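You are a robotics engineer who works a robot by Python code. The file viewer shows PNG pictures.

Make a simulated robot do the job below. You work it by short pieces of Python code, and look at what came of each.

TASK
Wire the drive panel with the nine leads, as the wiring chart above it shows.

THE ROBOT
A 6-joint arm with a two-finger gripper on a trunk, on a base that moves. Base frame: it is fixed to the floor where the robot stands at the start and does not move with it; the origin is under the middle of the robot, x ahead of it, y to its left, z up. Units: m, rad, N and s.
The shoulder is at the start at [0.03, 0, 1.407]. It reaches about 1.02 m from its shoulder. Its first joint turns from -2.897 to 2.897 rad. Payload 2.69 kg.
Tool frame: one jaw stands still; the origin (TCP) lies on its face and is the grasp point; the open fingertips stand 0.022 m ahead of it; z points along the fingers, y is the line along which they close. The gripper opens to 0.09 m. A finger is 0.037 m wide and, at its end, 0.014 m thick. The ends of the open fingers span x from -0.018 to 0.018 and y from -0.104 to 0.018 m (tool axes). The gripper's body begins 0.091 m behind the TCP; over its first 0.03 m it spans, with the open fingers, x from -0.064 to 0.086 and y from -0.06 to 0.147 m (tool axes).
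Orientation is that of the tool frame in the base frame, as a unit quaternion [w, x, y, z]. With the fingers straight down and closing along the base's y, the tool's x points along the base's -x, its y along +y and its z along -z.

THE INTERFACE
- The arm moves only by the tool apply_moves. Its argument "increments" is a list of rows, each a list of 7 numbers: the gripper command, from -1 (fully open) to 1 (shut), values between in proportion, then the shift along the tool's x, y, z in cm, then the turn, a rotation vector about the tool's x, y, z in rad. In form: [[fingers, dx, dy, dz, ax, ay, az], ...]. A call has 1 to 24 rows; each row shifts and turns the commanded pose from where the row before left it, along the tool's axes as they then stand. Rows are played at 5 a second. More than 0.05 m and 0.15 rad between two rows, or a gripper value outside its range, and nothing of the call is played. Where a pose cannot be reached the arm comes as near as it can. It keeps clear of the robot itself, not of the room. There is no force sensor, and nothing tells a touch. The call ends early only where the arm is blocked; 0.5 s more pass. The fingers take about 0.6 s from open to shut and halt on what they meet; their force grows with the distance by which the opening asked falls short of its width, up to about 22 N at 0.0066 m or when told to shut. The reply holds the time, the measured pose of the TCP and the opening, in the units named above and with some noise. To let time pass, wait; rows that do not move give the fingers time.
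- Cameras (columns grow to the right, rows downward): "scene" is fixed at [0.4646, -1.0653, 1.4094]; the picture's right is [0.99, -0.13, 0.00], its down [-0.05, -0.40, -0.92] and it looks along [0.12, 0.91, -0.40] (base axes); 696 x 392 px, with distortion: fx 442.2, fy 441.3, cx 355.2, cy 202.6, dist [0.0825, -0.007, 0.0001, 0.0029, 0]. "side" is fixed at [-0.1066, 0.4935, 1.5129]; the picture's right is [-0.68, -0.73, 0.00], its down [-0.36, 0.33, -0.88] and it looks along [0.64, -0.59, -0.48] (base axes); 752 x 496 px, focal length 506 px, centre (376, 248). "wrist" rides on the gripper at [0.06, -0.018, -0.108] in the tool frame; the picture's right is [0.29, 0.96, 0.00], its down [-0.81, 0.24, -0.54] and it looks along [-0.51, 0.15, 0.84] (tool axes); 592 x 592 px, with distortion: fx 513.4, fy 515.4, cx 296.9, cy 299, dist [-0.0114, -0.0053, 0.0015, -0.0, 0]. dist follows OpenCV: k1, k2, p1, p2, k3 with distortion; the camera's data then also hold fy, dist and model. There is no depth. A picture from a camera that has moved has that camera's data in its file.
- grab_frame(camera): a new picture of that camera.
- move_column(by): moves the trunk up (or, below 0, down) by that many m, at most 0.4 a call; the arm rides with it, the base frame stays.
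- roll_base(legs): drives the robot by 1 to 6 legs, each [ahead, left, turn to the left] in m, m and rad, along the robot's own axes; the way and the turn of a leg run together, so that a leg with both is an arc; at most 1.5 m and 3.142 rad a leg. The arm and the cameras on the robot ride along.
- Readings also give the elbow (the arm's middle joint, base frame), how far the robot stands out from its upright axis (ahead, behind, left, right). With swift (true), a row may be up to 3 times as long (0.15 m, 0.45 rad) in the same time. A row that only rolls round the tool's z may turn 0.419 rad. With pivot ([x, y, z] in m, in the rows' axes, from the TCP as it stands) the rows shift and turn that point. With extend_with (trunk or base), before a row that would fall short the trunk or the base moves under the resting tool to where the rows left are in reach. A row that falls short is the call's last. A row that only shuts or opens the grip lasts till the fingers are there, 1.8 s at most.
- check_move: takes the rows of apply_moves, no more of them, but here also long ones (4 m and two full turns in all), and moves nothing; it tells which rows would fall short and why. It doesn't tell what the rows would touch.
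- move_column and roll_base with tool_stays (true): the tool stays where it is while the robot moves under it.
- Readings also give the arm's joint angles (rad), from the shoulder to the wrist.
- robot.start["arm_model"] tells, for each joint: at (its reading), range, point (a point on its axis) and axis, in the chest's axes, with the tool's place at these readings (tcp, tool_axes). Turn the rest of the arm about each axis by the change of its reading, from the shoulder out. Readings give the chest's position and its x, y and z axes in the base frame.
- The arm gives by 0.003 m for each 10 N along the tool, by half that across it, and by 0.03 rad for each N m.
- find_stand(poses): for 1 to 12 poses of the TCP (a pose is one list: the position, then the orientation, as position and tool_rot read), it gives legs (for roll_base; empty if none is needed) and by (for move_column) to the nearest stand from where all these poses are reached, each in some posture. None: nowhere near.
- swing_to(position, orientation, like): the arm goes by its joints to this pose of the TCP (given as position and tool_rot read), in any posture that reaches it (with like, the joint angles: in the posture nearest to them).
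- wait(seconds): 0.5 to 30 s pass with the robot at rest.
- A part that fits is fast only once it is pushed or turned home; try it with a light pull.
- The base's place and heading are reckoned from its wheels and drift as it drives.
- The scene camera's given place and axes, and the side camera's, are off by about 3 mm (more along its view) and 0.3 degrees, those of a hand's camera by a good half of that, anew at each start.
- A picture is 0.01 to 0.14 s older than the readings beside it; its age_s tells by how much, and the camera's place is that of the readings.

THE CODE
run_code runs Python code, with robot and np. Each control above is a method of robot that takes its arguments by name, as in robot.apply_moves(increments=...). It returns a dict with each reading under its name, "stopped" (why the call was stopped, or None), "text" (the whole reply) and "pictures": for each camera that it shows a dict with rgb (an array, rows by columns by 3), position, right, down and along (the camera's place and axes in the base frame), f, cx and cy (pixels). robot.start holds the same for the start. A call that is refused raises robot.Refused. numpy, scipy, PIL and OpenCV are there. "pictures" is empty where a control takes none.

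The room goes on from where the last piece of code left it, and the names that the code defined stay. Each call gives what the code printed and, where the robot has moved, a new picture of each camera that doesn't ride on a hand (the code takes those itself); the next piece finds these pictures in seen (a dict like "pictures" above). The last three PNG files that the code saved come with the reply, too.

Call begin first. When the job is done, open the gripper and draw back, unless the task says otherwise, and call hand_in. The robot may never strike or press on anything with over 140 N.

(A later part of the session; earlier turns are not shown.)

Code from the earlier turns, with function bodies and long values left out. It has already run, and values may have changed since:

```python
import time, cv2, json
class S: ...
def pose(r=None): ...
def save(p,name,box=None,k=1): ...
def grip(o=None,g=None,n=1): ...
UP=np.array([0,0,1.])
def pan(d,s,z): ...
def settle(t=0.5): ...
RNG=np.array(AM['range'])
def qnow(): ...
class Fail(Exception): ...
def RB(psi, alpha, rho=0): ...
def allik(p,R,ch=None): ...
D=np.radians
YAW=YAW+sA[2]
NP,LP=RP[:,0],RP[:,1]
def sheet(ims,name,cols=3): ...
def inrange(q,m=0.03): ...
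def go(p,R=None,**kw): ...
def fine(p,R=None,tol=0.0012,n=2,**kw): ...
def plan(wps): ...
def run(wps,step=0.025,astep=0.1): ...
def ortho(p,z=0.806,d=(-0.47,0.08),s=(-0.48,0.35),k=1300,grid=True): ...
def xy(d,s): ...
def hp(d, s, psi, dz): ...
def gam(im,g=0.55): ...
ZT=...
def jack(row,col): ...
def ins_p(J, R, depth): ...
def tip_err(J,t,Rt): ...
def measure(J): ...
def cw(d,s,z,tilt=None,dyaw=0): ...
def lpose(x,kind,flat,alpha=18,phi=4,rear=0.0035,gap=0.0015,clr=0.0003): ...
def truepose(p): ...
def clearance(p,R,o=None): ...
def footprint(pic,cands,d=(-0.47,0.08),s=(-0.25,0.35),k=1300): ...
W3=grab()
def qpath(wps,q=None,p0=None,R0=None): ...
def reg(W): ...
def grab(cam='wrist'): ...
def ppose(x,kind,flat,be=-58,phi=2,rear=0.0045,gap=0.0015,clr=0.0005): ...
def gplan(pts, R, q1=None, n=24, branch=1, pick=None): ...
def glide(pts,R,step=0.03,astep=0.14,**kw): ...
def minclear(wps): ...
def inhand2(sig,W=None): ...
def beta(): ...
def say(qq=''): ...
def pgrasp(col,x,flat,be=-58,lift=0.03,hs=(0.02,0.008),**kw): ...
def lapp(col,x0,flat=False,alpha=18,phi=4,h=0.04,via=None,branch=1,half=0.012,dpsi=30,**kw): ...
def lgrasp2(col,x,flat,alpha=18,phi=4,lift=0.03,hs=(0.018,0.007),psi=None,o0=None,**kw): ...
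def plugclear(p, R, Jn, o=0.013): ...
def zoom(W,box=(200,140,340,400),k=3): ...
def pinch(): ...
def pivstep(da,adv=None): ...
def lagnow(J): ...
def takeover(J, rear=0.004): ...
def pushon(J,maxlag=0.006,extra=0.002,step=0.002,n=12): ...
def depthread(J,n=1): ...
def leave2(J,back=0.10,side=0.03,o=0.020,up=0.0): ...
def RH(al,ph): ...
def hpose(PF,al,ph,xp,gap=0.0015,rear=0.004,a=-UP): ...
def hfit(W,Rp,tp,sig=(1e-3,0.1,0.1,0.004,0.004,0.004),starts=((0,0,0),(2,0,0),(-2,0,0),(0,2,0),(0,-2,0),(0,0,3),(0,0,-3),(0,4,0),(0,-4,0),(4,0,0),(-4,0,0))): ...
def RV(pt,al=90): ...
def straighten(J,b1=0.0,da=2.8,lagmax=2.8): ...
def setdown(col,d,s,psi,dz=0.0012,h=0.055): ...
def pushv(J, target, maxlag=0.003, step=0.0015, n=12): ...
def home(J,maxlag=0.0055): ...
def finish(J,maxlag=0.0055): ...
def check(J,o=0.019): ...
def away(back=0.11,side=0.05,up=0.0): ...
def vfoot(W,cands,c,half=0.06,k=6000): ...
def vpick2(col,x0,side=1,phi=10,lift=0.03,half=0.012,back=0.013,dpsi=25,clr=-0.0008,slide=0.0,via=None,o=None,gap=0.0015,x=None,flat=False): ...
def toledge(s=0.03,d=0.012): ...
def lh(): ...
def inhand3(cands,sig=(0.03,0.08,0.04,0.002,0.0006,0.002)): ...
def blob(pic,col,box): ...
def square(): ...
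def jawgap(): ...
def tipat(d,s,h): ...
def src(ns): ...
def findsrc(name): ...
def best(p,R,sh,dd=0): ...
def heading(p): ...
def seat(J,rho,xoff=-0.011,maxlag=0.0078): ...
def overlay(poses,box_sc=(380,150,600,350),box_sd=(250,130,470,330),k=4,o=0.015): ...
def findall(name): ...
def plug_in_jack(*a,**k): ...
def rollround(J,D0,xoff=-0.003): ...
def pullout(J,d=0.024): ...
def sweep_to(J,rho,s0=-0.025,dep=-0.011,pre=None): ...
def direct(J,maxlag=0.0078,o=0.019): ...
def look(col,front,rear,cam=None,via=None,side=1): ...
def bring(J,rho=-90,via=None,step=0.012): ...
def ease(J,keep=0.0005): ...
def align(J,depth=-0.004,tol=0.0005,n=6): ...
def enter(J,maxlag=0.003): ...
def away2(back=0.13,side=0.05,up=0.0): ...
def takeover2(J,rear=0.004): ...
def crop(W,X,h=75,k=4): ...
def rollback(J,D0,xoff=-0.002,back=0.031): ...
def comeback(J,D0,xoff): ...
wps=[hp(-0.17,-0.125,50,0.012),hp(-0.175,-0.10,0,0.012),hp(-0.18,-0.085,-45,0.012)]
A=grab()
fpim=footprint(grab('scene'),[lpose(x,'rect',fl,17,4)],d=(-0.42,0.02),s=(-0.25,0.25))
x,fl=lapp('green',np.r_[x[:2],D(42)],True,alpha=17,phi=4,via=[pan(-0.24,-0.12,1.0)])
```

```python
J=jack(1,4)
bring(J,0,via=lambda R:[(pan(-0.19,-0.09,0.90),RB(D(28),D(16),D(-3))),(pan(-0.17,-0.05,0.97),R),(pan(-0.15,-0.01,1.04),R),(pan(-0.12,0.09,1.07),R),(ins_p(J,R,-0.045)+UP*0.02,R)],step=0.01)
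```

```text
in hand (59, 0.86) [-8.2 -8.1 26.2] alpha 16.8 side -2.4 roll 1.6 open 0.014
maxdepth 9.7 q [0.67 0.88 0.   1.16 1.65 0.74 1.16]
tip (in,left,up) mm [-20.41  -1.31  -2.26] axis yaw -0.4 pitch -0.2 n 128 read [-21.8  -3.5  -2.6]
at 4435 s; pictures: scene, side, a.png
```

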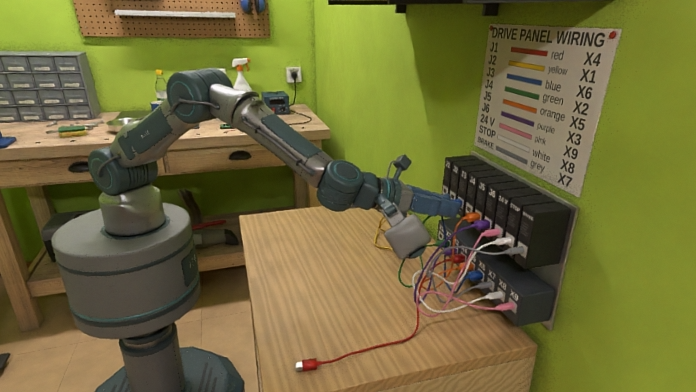

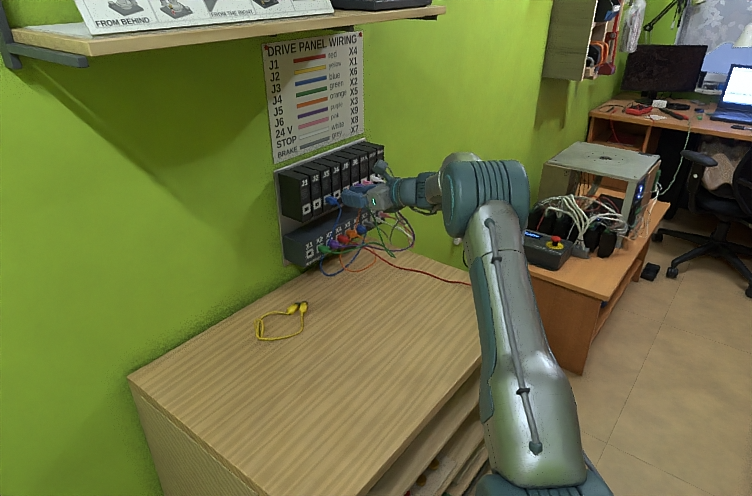

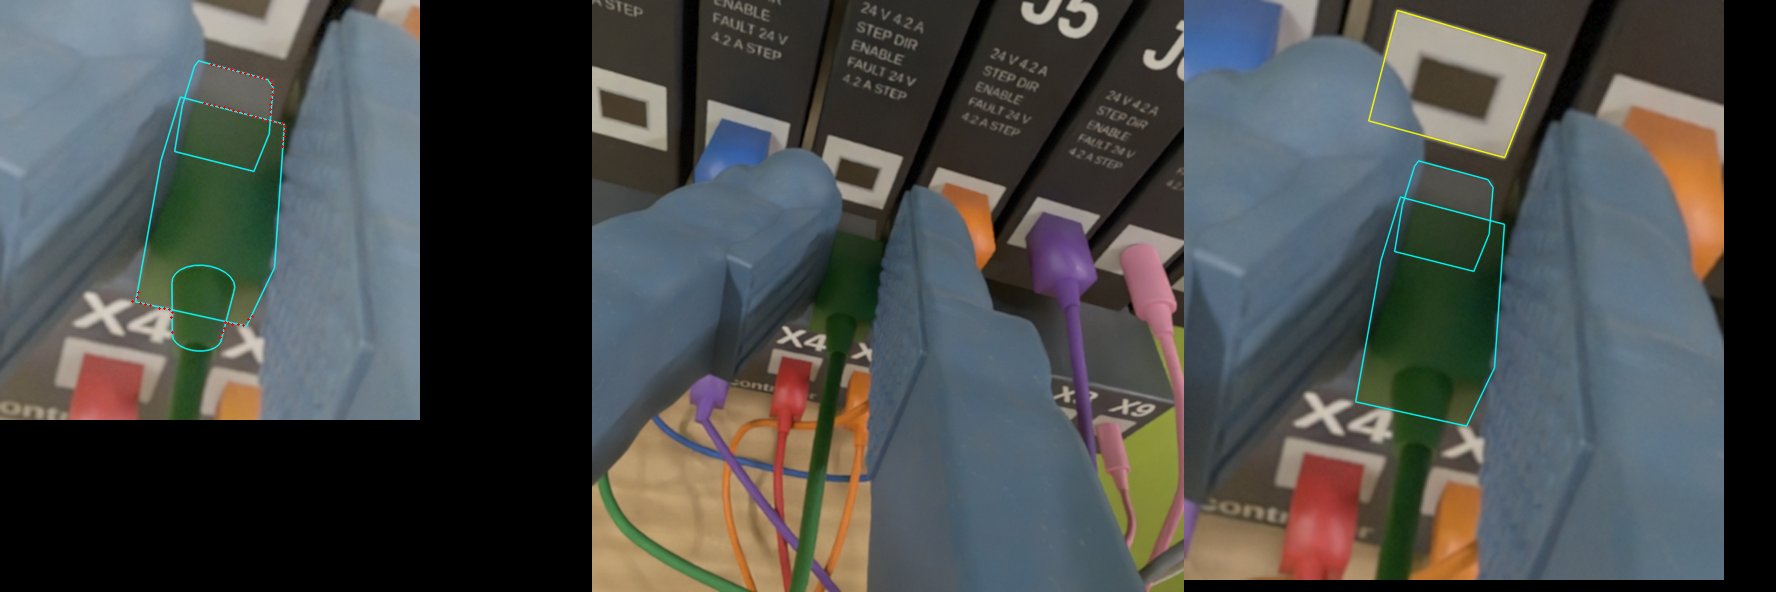

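```python
e=enter(J)
if e[0]<0.006: raise Fail('not entered')
D0=e[0];e=rollback(J,D0)
```

```text
tip (in,left,up) mm [-6.46 -1.52 -0.18] axis yaw -0.4 pitch -0.2 n 94 read [-7.6 -3.5  0.4]
tip (in,left,up) mm [-2.33  0.24  0.96] axis yaw -0.4 pitch -0.2 n 86 read [-2.4 -0.8  1.3]
tip (in,left,up) mm [-1.91  0.04  0.12] axis yaw -0.4 pitch -0.2 n 84 read [-2.6 -0.4  1. ]
tip (in,left,up) mm [-1.91  0.05  0.12] axis yaw -0.4 pitch -0.2 n 91 read [-2.6 -0.4  1. ]
-0.8(0.6 0.3) lag 0.6 | 0.4(-0.1 -0.2) lag 0.8 | 2.0(0.4 0.2) lag 0.5 | 2.8(0.1 0.0) lag 1.4 | 3.4(0.4 -0.4) lag 2.2 | 4.5(0.5 -0.4) lag 2.7 | 5.8(0.4 -0.4) lag 2.9 | 6.9(0.4 -0.4) lag 3.4 open 0.014
target 7.5 jaw gap 2.7
side load [0.  4.3 1.2]
(np.float64(0.032), 'upper')
tip (in,left,up) mm [-25.66  -3.39   5.42] axis yaw -0.3 pitch -0.4 n 93 read [-26.4  -4.4   6.4]
at 4462 s; pictures: scene, side, a.png
```

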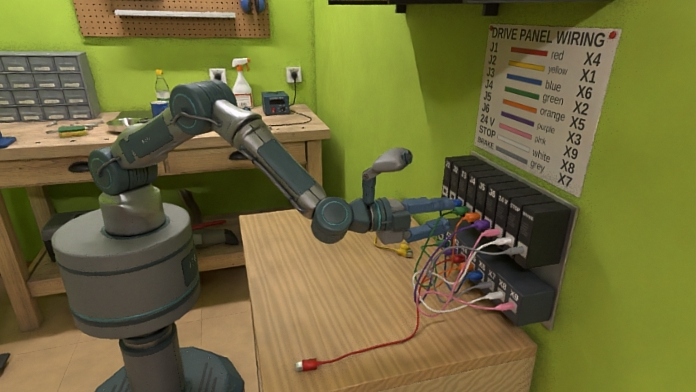

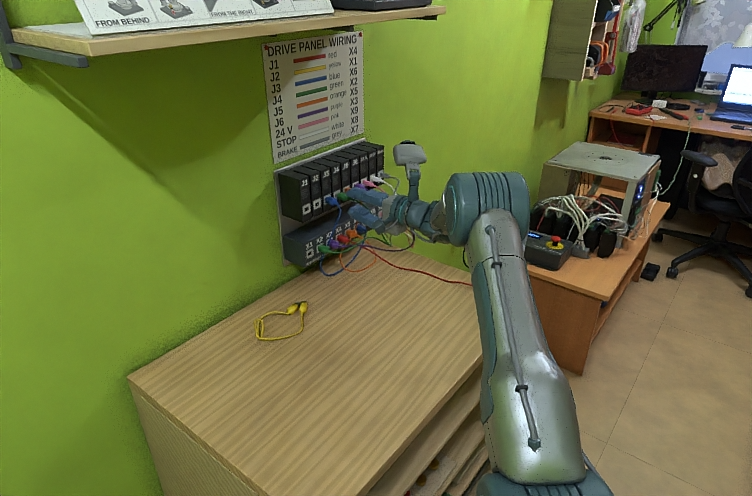

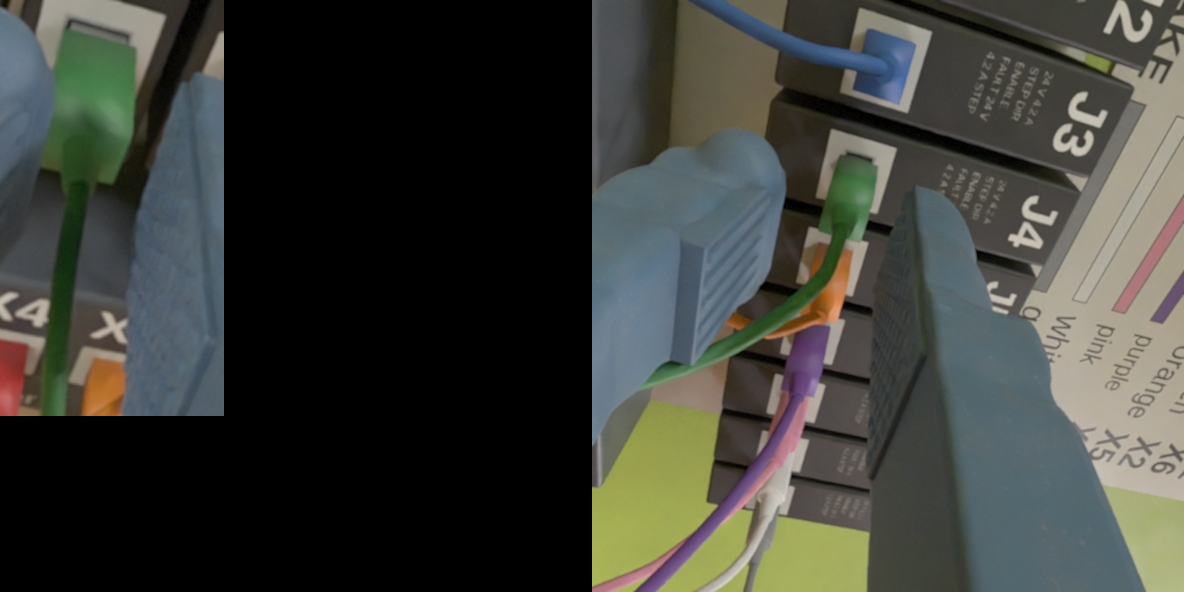

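```python
def home(J,maxlag=0.008):
    # push until two steps running bring no more depth beyond the detent, or the load gets high
    e=measure(J);c0=S.cp.copy();log=[];bs=[e[0]-tip_err(J,*pose())[0]];ds_=[e[0]]
    for i in range(1,15):
        go(c0+NP*0.0018*i,step=0.002);settle();W=grab();t,Rt,info=truepose(W);e=tip_err(J,t,Rt);S.W,S.t,S.Rt=W,t,Rt
        bs.append(e[0]-tip_err(J,*pose())[0]);lag=tip_err(J,S.cp,S.cR)[0]-(e[0]-np.mean(bs));ds_.append(e[0])
        log.append('%.1f(%.1f %.1f) lag %.1f'%(*(e*1000),lag*1000))
        if lag>maxlag+0.002 or e[0]>0.017 or S.last['opening']<0.008 or (i>1 and e[0]>0.0118 and ds_[-1]-ds_[-3]<0.0006): break
    print(' | '.join(log),'open',S.last['opening'],'jaw %.1f'%(clearance(S.t,S.Rt)[0]*1000))
dep=comeback(J,D0,-0.002)
if 0.004<dep<0.011:
    takeover2(J,rear=0.0036);home(J);dep=check(J);sheet([gam(S.im,0.7),gam(S.W['rgb'],0.7)],'a.png')
```

```text
tip (in,left,up) mm [5.38 0.19 4.06] axis yaw -0.3 pitch -0.5 n 91 read [ 4.1 -0.5  4.2]
tip (in,left,up) mm [4.53 0.13 0.11] axis yaw -0.3 pitch -0.6 n 86 read [ 3.2 -1.6  0.2]
tip (in,left,up) mm [ 6.83 -0.58  0.22] axis yaw -0.3 pitch -0.5 n 85 read [ 5.6 -1.3  0.9]
plug in jack (63, 0.78) depth 6.2 yaw 1.6 pitch 1.0 in tool [-1.9 -7.4 24.6] beta 1.9 side 1.5
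dz -0.8 dy -1.0
opening 0.012 beta 1.9 maxdepth 15.7
side load [0.  5.  1.8]
tip (in,left,up) mm [ 6.85 -0.19  0.36] axis yaw 0.8 pitch -0.1 n 76 read [ 5.9 -1.7 -0.3]
7.3(-0.4 0.2) lag 4.7 | 8.2(-0.5 0.2) lag 5.3 | 8.9(-0.4 0.2) lag 6.6 | 11.8(-0.5 0.2) lag 5.4 | 13.1(-0.4 0.1) lag 6.0 | 13.2(-0.4 0.1) lag 7.7 | 13.3(-0.4 0.1) lag 9.5 open 0.0113 jaw 2.6
plug in jack (80, 0.94) depth 12.6 yaw -0.5 pitch 0.3 in tool [ 0.1 -8.1 29.9] beta 1.4 side 0.7
at 4488 s; pictures: scene, side, b.png, a.png
```

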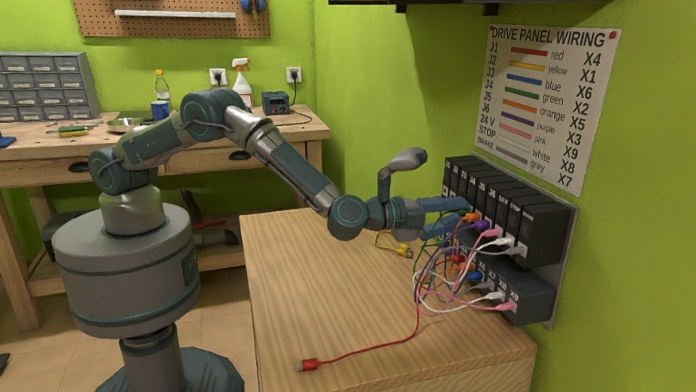

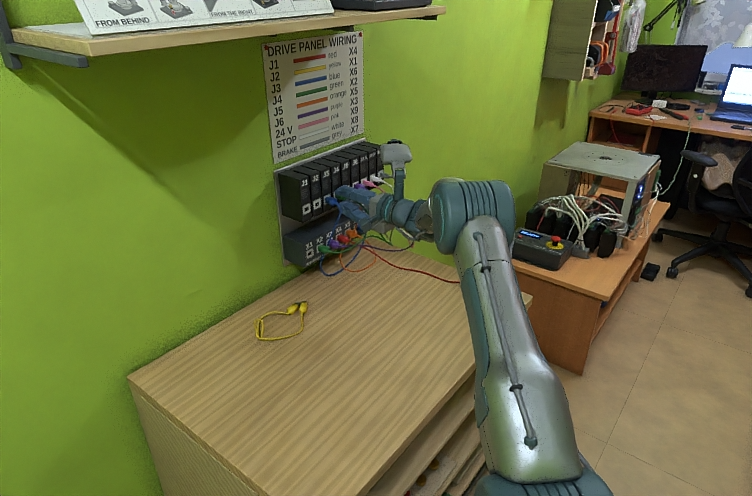

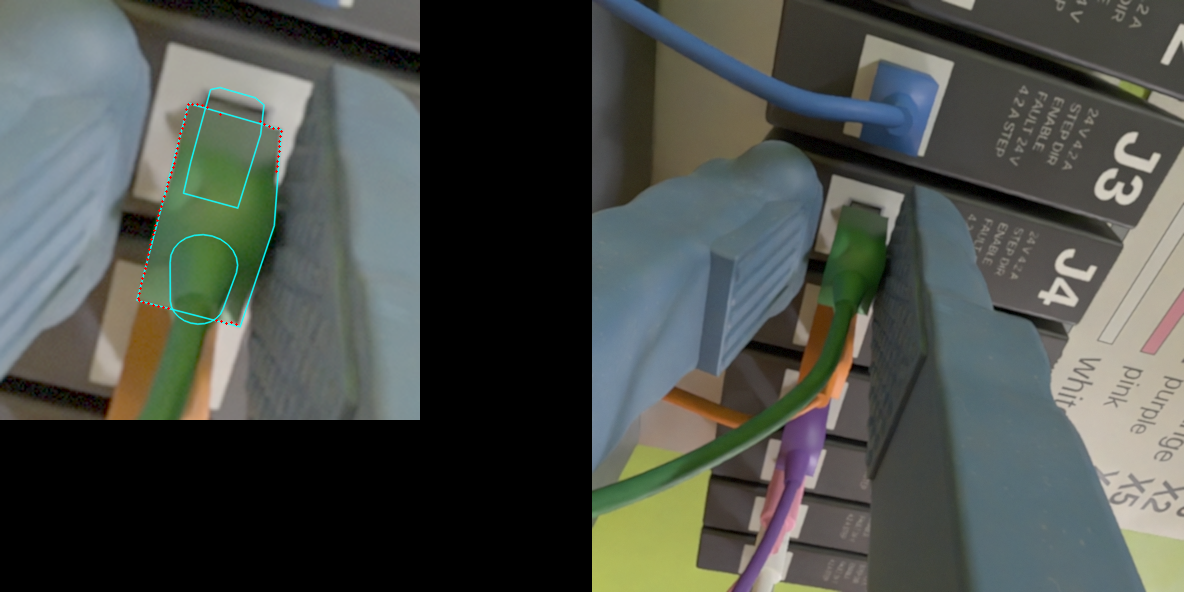

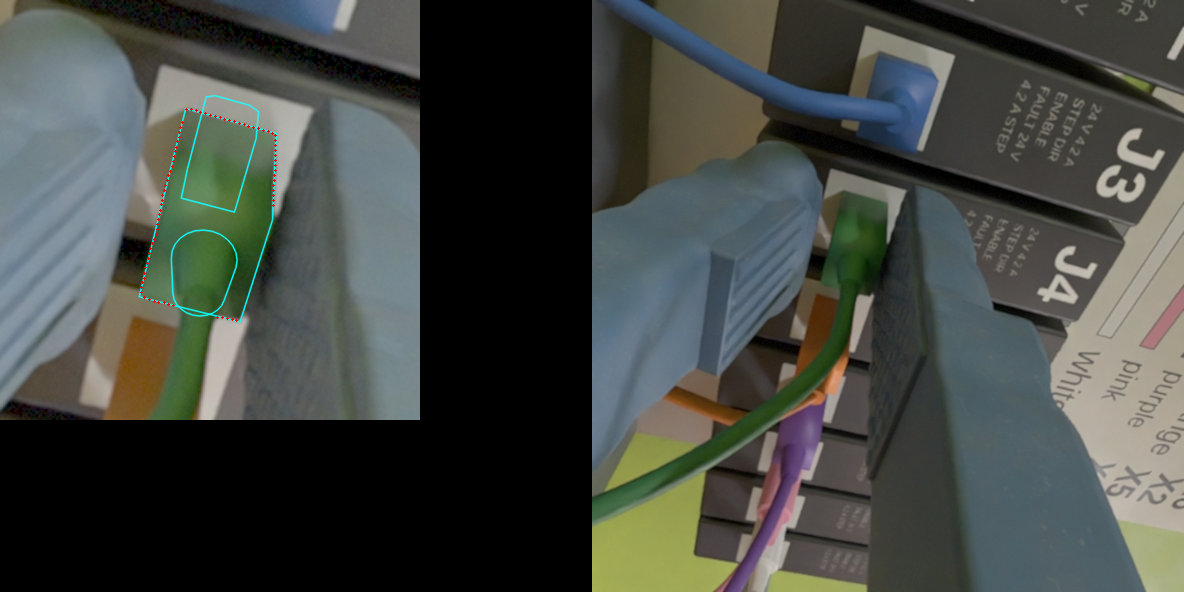

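```python
away2(0.14,0.07,0.01);grip(0.06)
glide([pan(-0.22,-0.10,1.03),pan(-0.10,-0.17,0.94)],RB(D(100),D(88),0)); settle(); W=grab(); print(qnow().round(2))
go(pan(-0.09,-0.13,0.90),step=0.02);settle();W2=grab()
sheet([cv2.resize(W['rgb'],None,fx=1.5,fy=1.5),cv2.resize(W2['rgb'],None,fx=1.5,fy=1.5)],'a.png')
```

```text
[0.2  0.82 0.   1.07 0.04 1.27 1.18]
at 4501 s; pictures: scene, side, a.png
```

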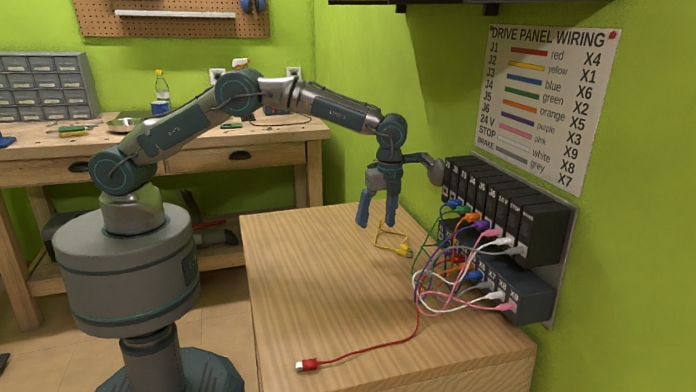

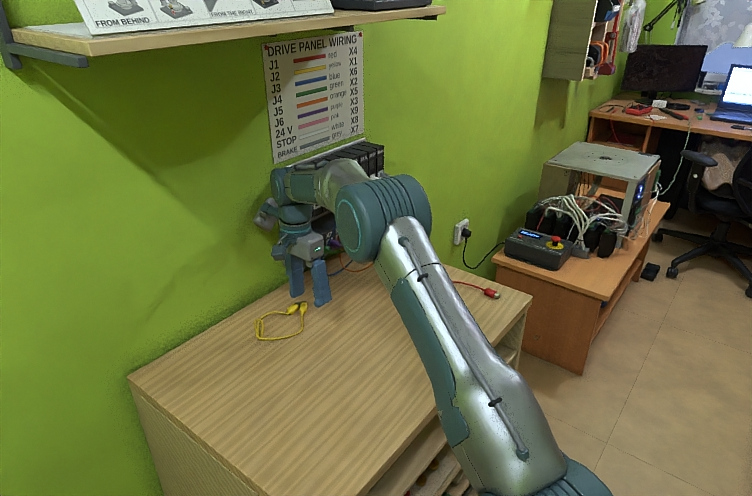

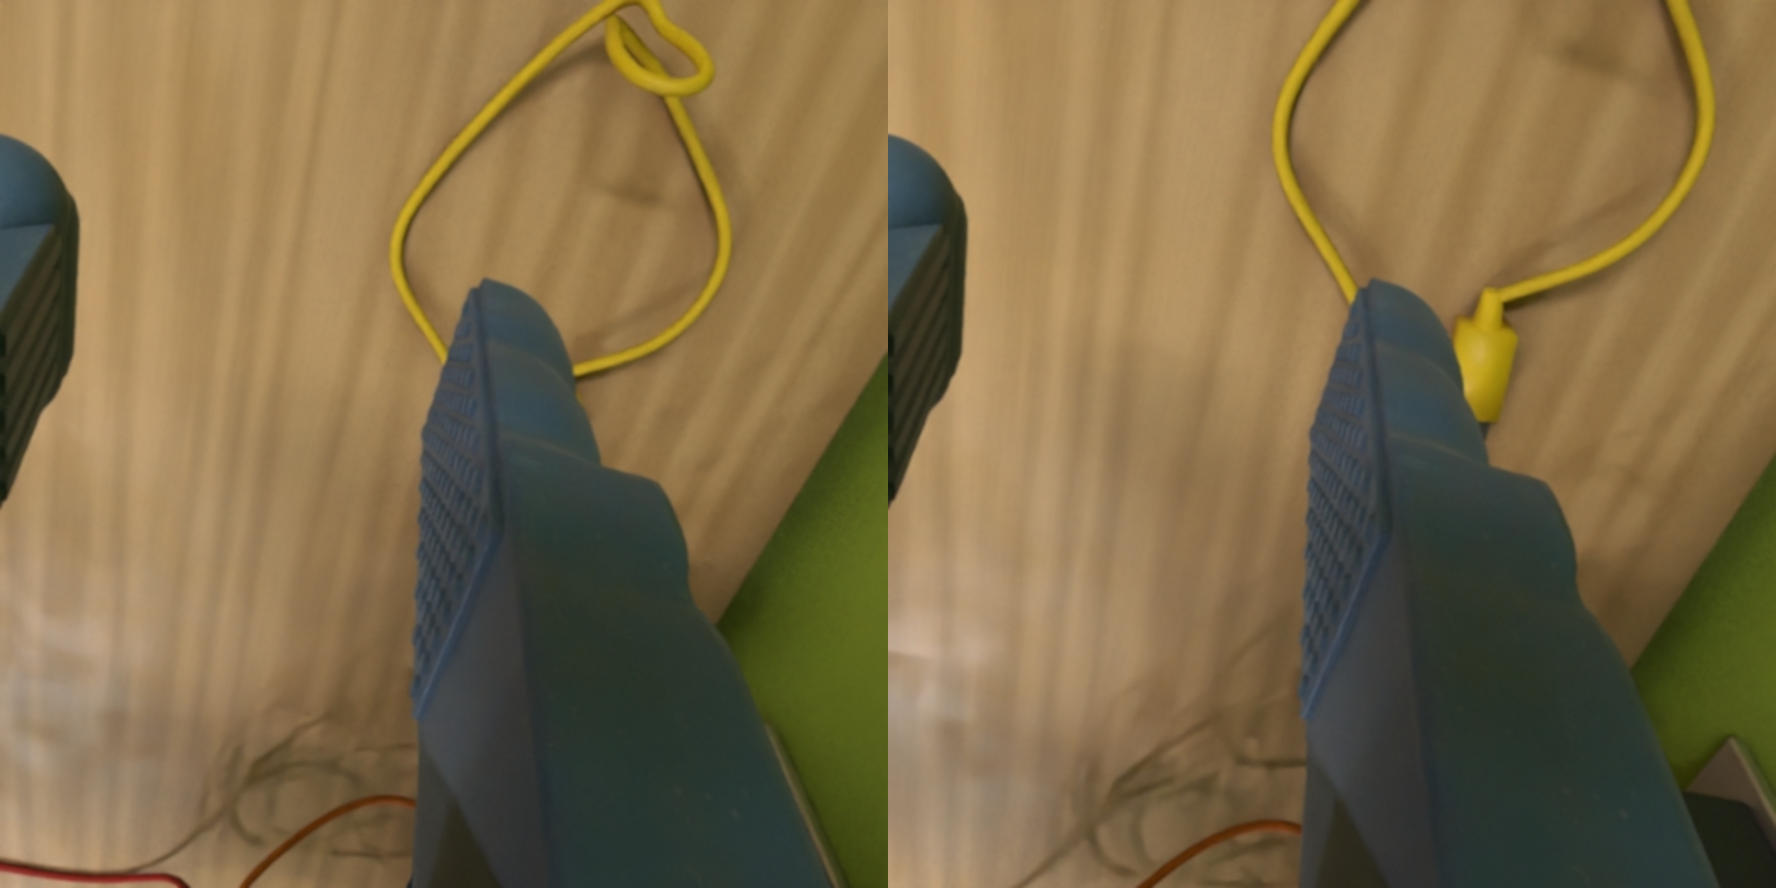

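```python
go(pan(-0.075,-0.15,0.91),RB(D(150),D(88),0),step=0.02,astep=0.1);settle();W3=grab()
def og(W,d=(-0.2,0.05),s=(-0.3,0.0),k=3000):
    im=ortho(W,0.804,d,s,k,False).copy()
    for a in np.arange(-0.5,0.4,0.05):
        y=int((d[1]-a)*k);x_=int((a-s[0])*k);cv2.putText(im,'%.2f'%a,(2,y+4),0,0.45,(255,255,255),1);cv2.putText(im,'%.2f'%a,(x_-14,12),0,0.45,(255,255,255),1)
        for b in np.arange(-0.5,0.4,0.05): cv2.drawMarker(im,(int((b-s[0])*k),y),(255,255,255),cv2.MARKER_CROSS,7,1)
    return im
sheet([og(W3),og(W)],'a.png')
```

```text
would hit wall -4.7
Traceback (most recent call last):
  File "code484", line 1, in <module>
    go(pan(-0.075,-0.15,0.91),RB(D(150),D(88),0),step=0.02,astep=0.1);settle();W3=grab()
    ~~^^^^^^^^^^^^^^^^^^^^^^^^^^^^^^^^^^^^^^^^^^^^^^^^^^^^^^^^^^^^^^^
  File "code27", line 28, in go
    if not ok: raise Fail('path not ok %s'%q)
               ^^^^^^^^^^^^^^^^^^^^^^^^^^^^^^
Fail: path not ok [0.2064 0.9748 0.     0.8427 0.0128 1.3552 0.3184]
at 4501 s; pictures: none, as the robot has not moved
```

```python
def og(W,d=(-0.2,0.05),s=(-0.3,0.0),k=3000):
    im=ortho(W,0.804,d,s,k,False).copy()
    for a in np.arange(-0.5,0.4,0.05):
        y=int((d[1]-a)*k);x_=int((a-s[0])*k);cv2.putText(im,'%.2f'%a,(2,y+4),0,0.45,(255,255,255),1);cv2.putText(im,'%.2f'%a,(x_-14,12),0,0.45,(255,255,255),1)
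        for b in np.arange(-0.5,0.4,0.05): cv2.drawMarker(im,(int((b-s[0])*k),y),(255,255,255),cv2.MARKER_CROSS,7,1)
    return im
go(pan(-0.10,-0.13,0.93),step=0.02);go(pan(-0.10,-0.085,0.93),RB(D(60),D(85),0),step=0.02,astep=0.1);settle();W3=grab()
sheet([og(W3),og(W)],'a.png')
```

```text
would hit upper -8.0
Traceback (most recent call last):
  File "code485", line 7, in <module>
    go(pan(-0.10,-0.13,0.93),step=0.02);go(pan(-0.10,-0.085,0.93),RB(D(60),D(85),0),step=0.02,astep=0.1);settle();W3=grab()
                                        ~~^^^^^^^^^^^^^^^^^^^^^^^^^^^^^^^^^^^^^^^^^^^^^^^^^^^^^^^^^^^^^^
  File "code27", line 28, in go
    if not ok: raise Fail('path not ok %s'%q)
               ^^^^^^^^^^^^^^^^^^^^^^^^^^^^^^
Fail: path not ok [0.3265 0.9302 0.     0.8783 0.0901 1.3147 1.75  ]
at 4502 s; pictures: scene, side
```

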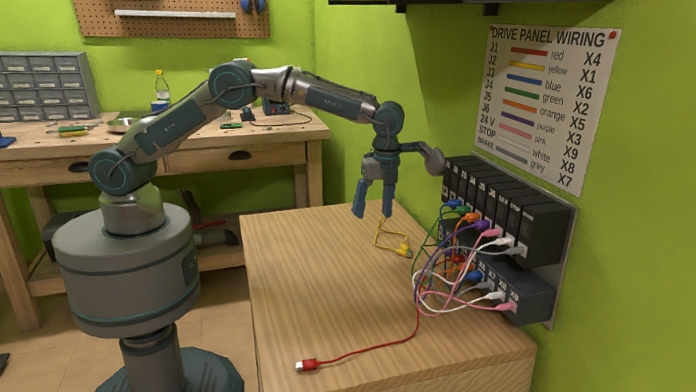

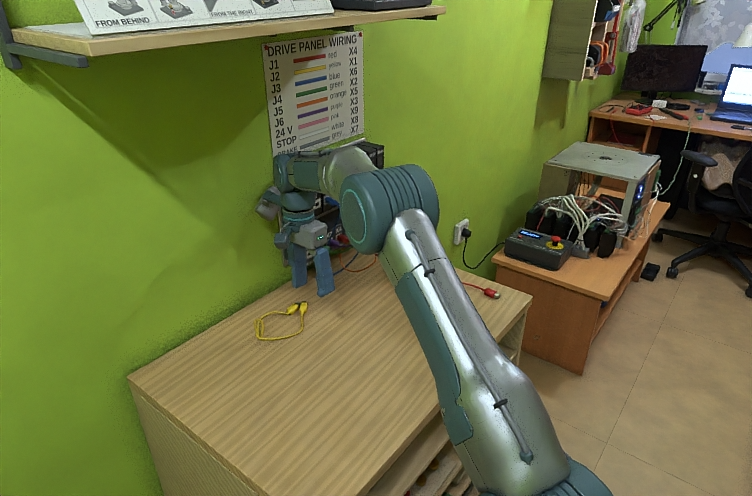

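```python
go(pan(-0.15,-0.13,0.93),step=0.02);go(pan(-0.125,-0.105,0.90),RB(D(20),D(68),0),step=0.02,astep=0.1);settle();W3=grab()
sheet([og(W3),og(W)],'a.png');print(qnow().round(2))
```

```text
[0.38 0.69 0.   1.47 0.38 0.73 2.17]
at 4507 s; pictures: scene, side, a.png
```

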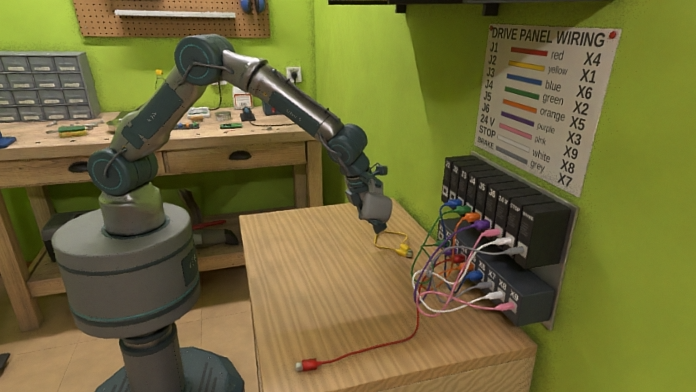

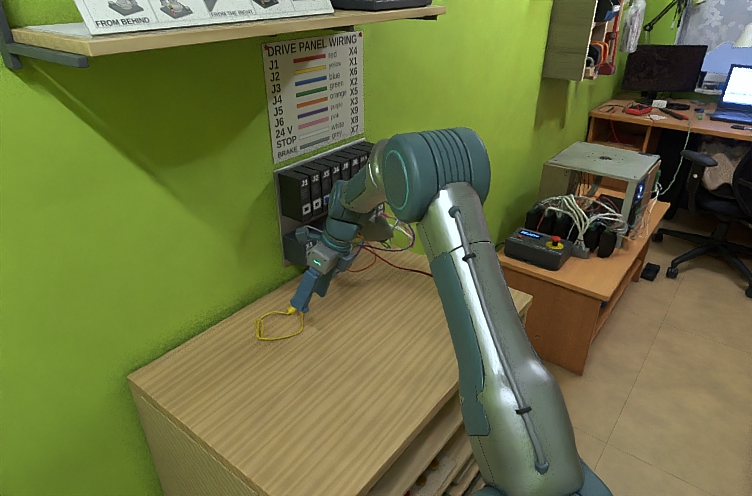

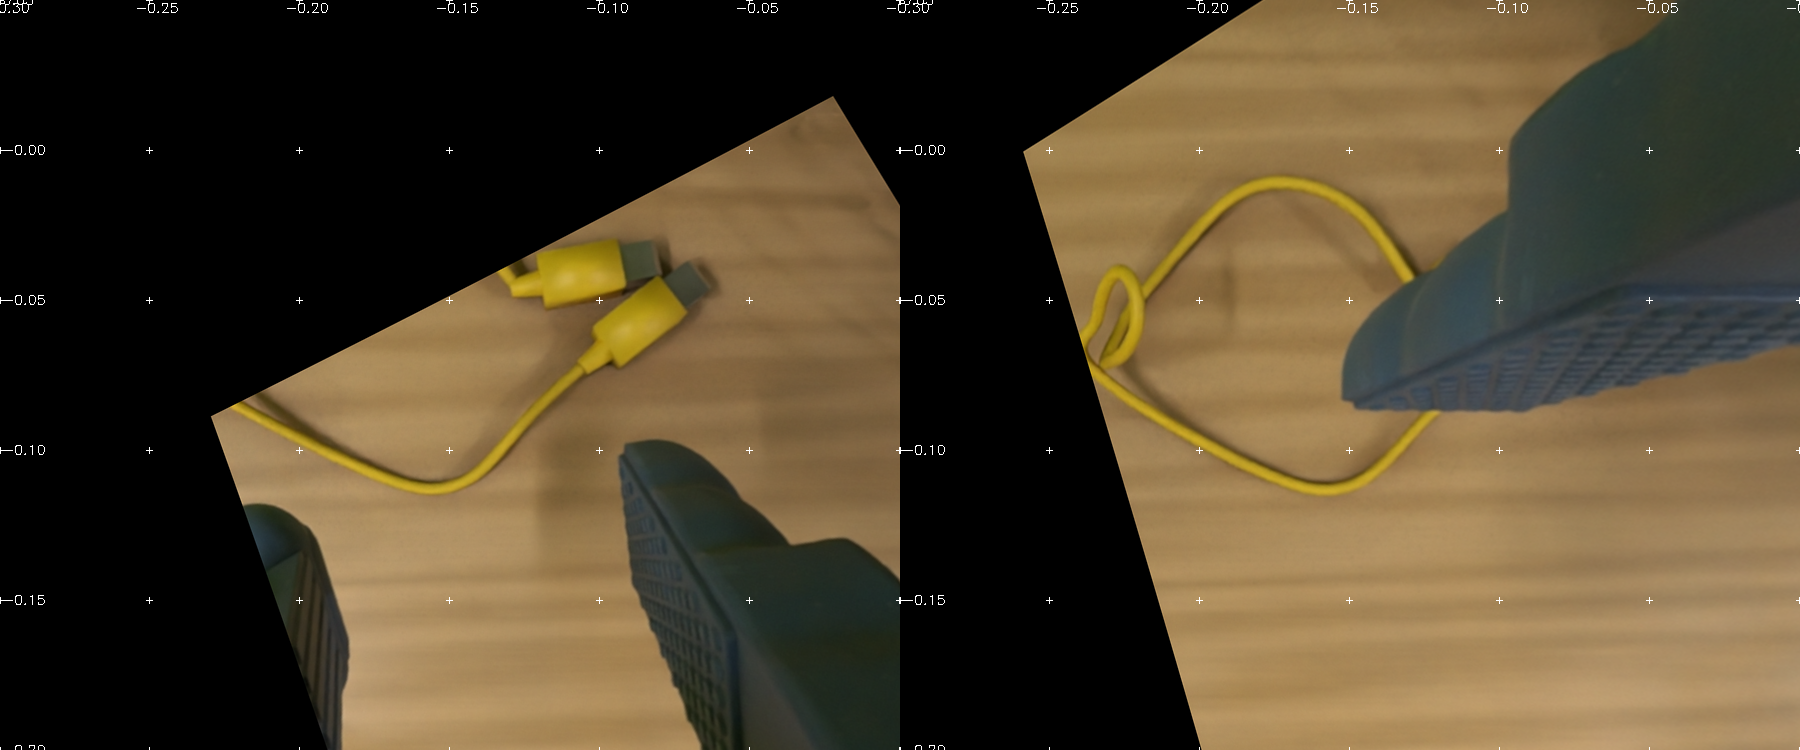

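```python
grip(0.002);R=RB(YAW+D(15),D(58),0);tipv=R@[-0.0185,0.005,0.022]
def tipat(d,s,h): return pan(d,s,ZT+h)-tipv
wps=[(tipat(-0.09,-0.15,0.06),R),(tipat(-0.07,-0.155,0.02),R)];print(minclear(wps));run(wps,step=0.015)
print(fine(tipat(-0.07,-0.155,0.006),R,n=1),fine(tipat(-0.07,-0.155,0.0008),R,n=1,step=0.004));z=S.cp[2]-tipat(0,0,0)[2];A=grab()
run([(tipat(-0.15,-0.145,z),R),(tipat(-0.21,-0.115,z),R)],step=0.007);settle();B=grab();go(S.cp+NP*0.012+UP*0.006,step=0.005);go(S.cp+NP*0.03+UP*0.05,step=0.012)
grip(0.06);go(pan(-0.17,-0.10,0.93),RB(D(20),D(80),0),step=0.02);settle();W=grab();sheet([A['rgb'],B['rgb']],'b.png');save(og(W,d=(-0.28,0.02)),'a.png')
```

```text
(np.float64(0.02), 'table')
[-0.2311  0.111  -1.7606] [ 0.0689 -0.289   1.5394]
at 4526 s; pictures: scene, side, b.png, a.png
```

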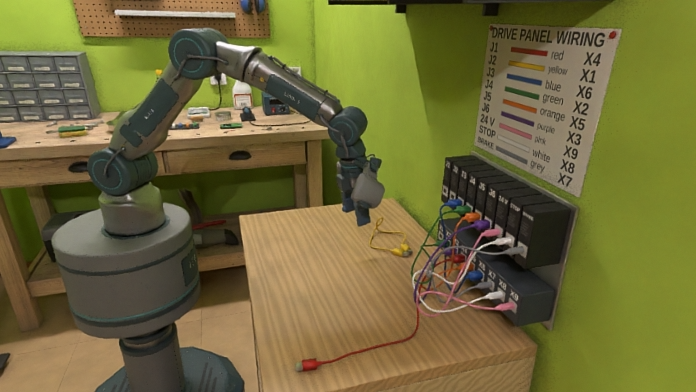

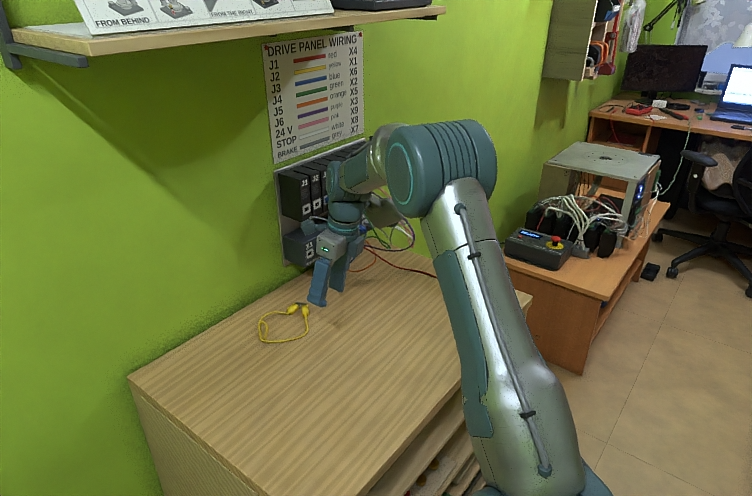

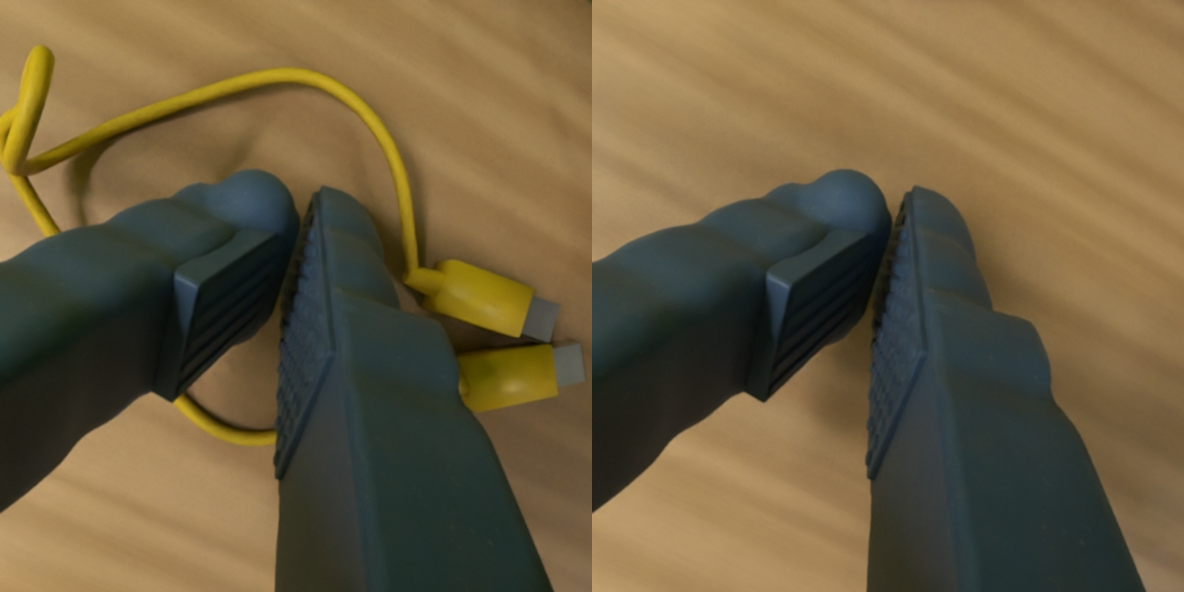

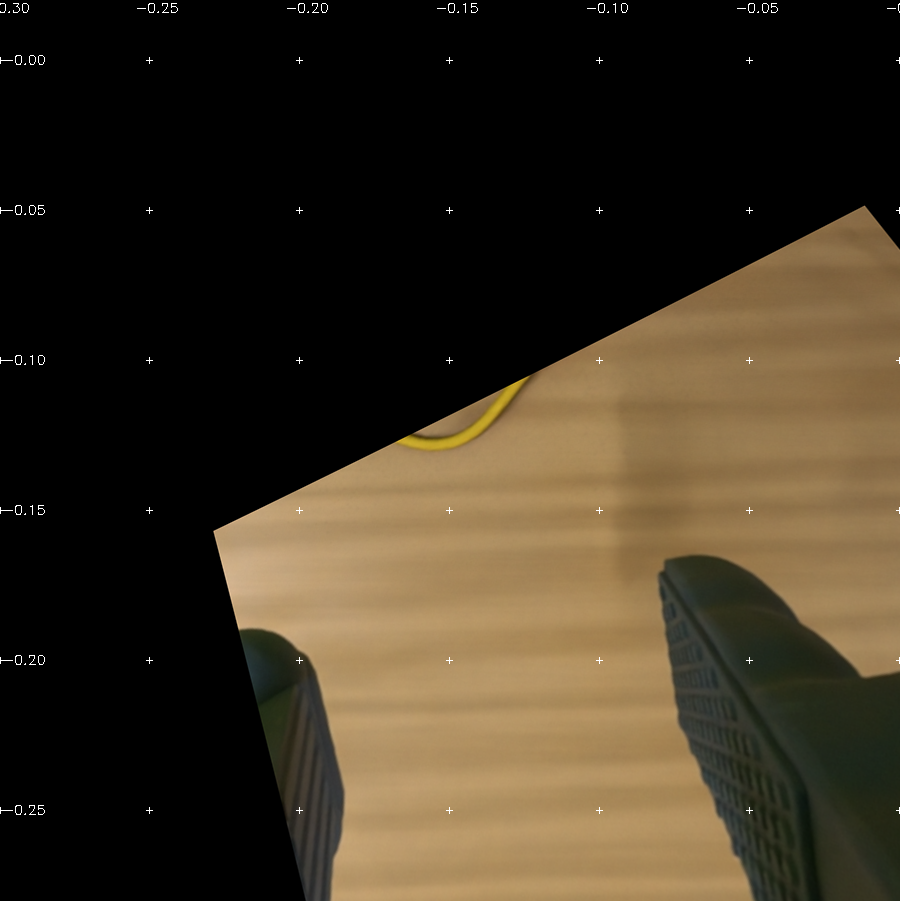

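```python
grip(0.002);R=RB(YAW+D(15),D(58),0)
run([(tipat(-0.10,-0.15,0.06),R),(tipat(-0.09,-0.155,0.02),R)],step=0.015)
print(fine(tipat(-0.09,-0.155,0.005),R,n=1));go(S.cp-UP*0.0055,step=0.003);settle()
th_=lambda:(pose()[0]+pose()[1]@[-0.0185,0,0.022])[2]-ZT
log=[th_()]
for d_,s_ in[(-0.105,-0.154),(-0.125,-0.152),(-0.15,-0.146),(-0.175,-0.138),(-0.20,-0.127),(-0.225,-0.115)]:
    p=tipat(d_,s_,0);p[2]=S.cp[2]-np.clip(th_()-0.0002,-0.001,0.0012);go(p,step=0.007);settle();log.append(th_())
print((np.array(log)*1000).round(1));B=grab();go(S.cp+NP*0.012+UP*0.006,step=0.005);go(S.cp+NP*0.03+UP*0.05,step=0.012)
grip(0.06);go(pan(-0.14,-0.10,0.93),RB(D(20),D(72),0),step=0.02);settle();W=grab();sheet([B['rgb'],og(W,d=(-0.28,0.02))],'a.png')
```

```text
[-0.7424 -2.274  -0.3606]
[ 0.6  0.9 -1.1  1.  -0.2 -0.5  0.2]
at 4548 s; pictures: scene, side, a.png
```

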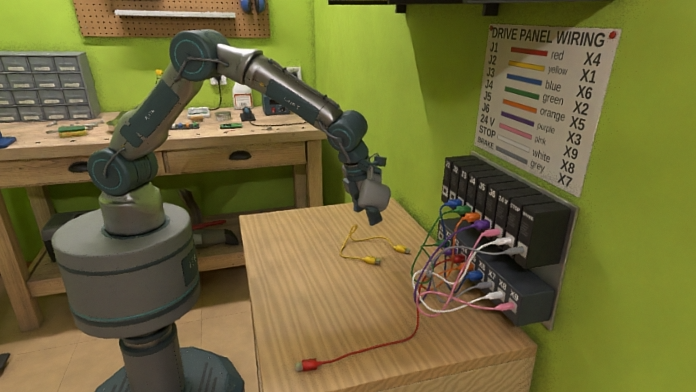

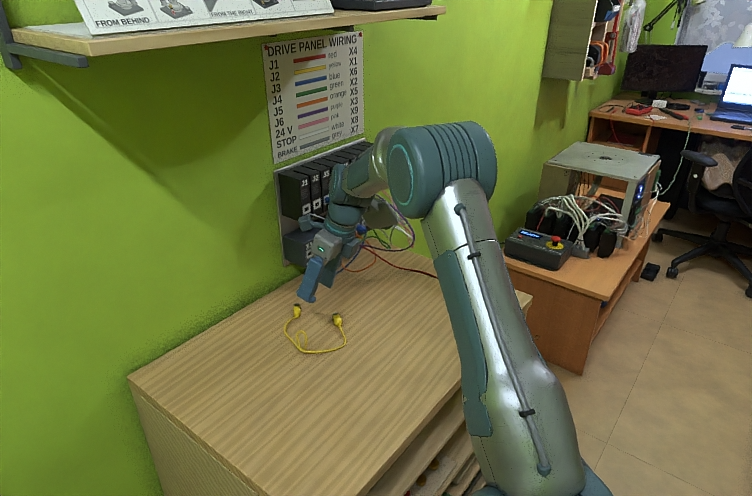

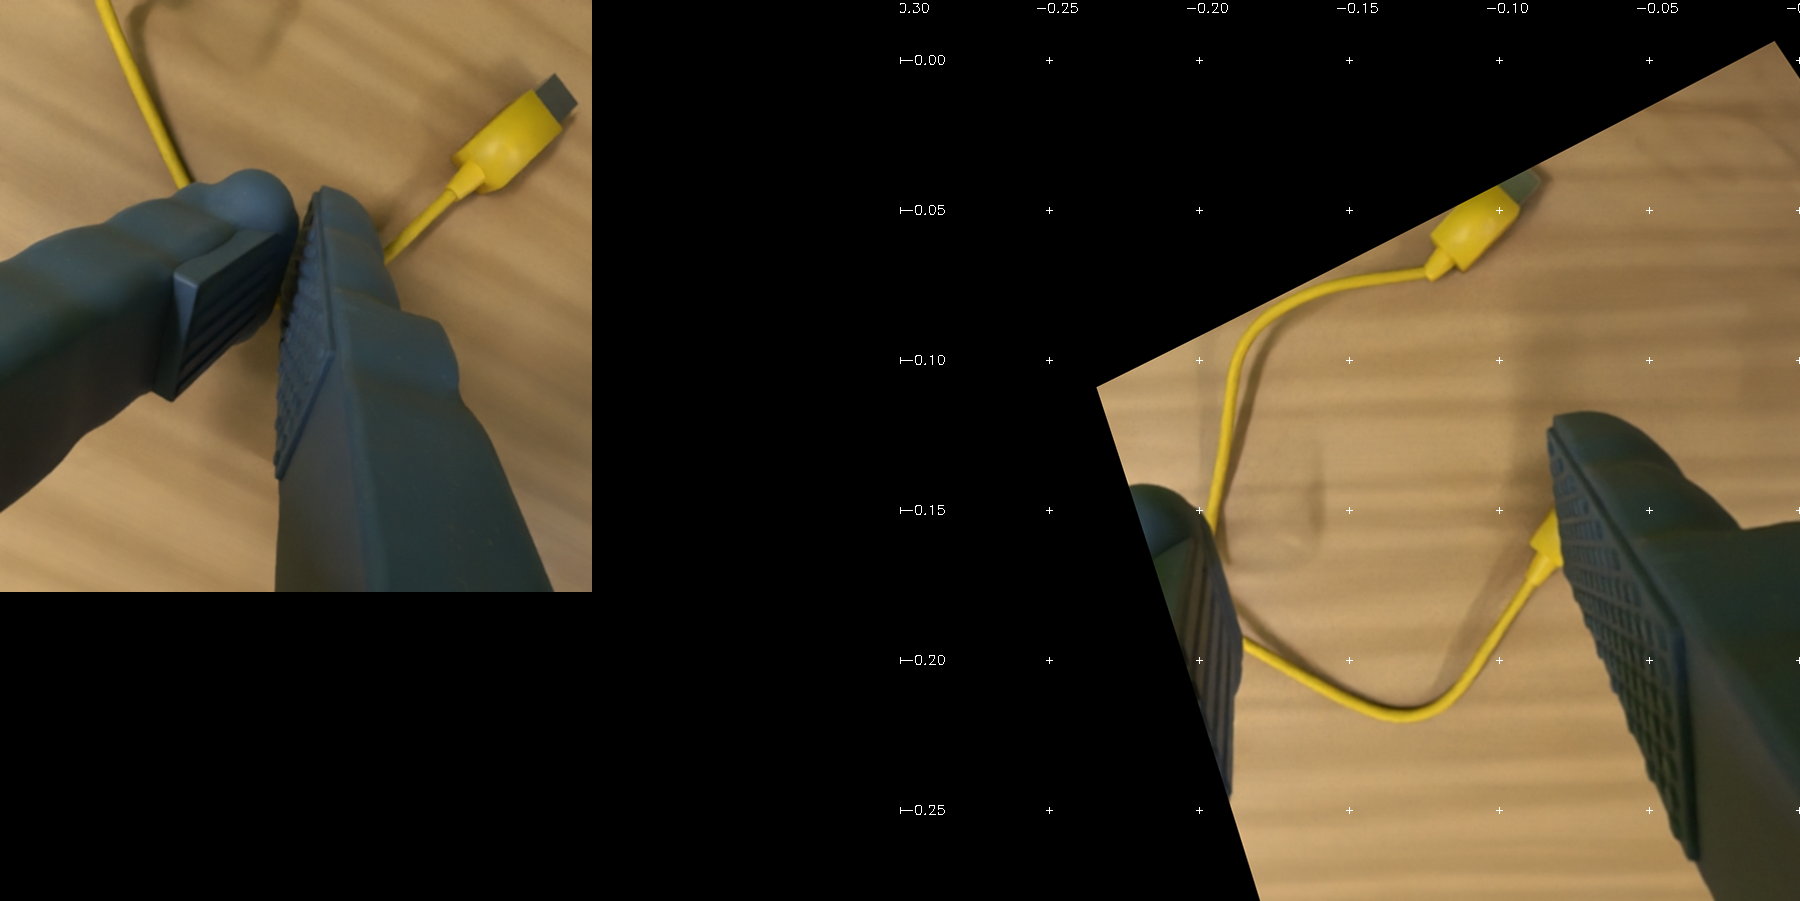

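```python
xy1=np.r_[xy(-0.143,-0.07),D(-22)]
vpick2('yellow',xy1,side=-1,phi=9,back=0.008,clr=0.0003,half=0.012,dpsi=20)
wps=[cw(-0.17,-0.11,0.92,0,5),cw(-0.20,-0.15,1.04,10,10),cw(-0.23,-0.17,1.16,26,15),cw(-0.25,-0.18,1.26,38,15),cw(-0.26,-0.21,1.32,42,15)];qpath(wps);print(minclear(wps))
if plan(wps)[0]: run(wps,step=0.012,astep=0.08);robot.wait(seconds=3);settle();print(S.last['opening']);save(grab('side'),'b.png',box=(250,100,420,380),k=3)
```

```text
yellow score 1.16 ds [-0.1443 -0.0689] psi -24.7 flat [(64, 0.45), (96, 0.65)]
descend [-2.3  0.1 -0. ]
opening 0.0138 0.0138 q [ 0.39  0.88  0.    1.2   0.18  1.07 -0.04]
True [-0.17 -0.11  0.92] [ 0.37  0.73  0.    1.3   0.18  1.13 -0.12] elbow [-0.49 -0.26  1.28] wrist [-0.19 -0.08  1.16]
True [-0.2  -0.15  1.04] [ 0.34  0.43  0.    1.48  0.19  1.08 -0.23] elbow [-0.57 -0.31  1.36] wrist [-0.25 -0.13  1.27]
True [-0.23 -0.17  1.16] [ 0.35  0.15  0.    1.6   0.23  0.99 -0.36] elbow [-0.66 -0.36  1.4 ] wrist [-0.33 -0.18  1.37]
True [-0.25 -0.18  1.26] [ 0.36 -0.01  0.    1.59  0.27  0.95 -0.39] elbow [-0.72 -0.4   1.41] wrist [-0.39 -0.21  1.45]
True [-0.26 -0.21  1.32] [ 0.33 -0.07  0.    1.52  0.27  1.01 -0.38] elbow [-0.74 -0.41  1.41] wrist [-0.42 -0.23  1.5 ]
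(np.float64(0.049), 'shelf')
0.0138
at 4578 s; pictures: scene, side, a.png, b.png
```

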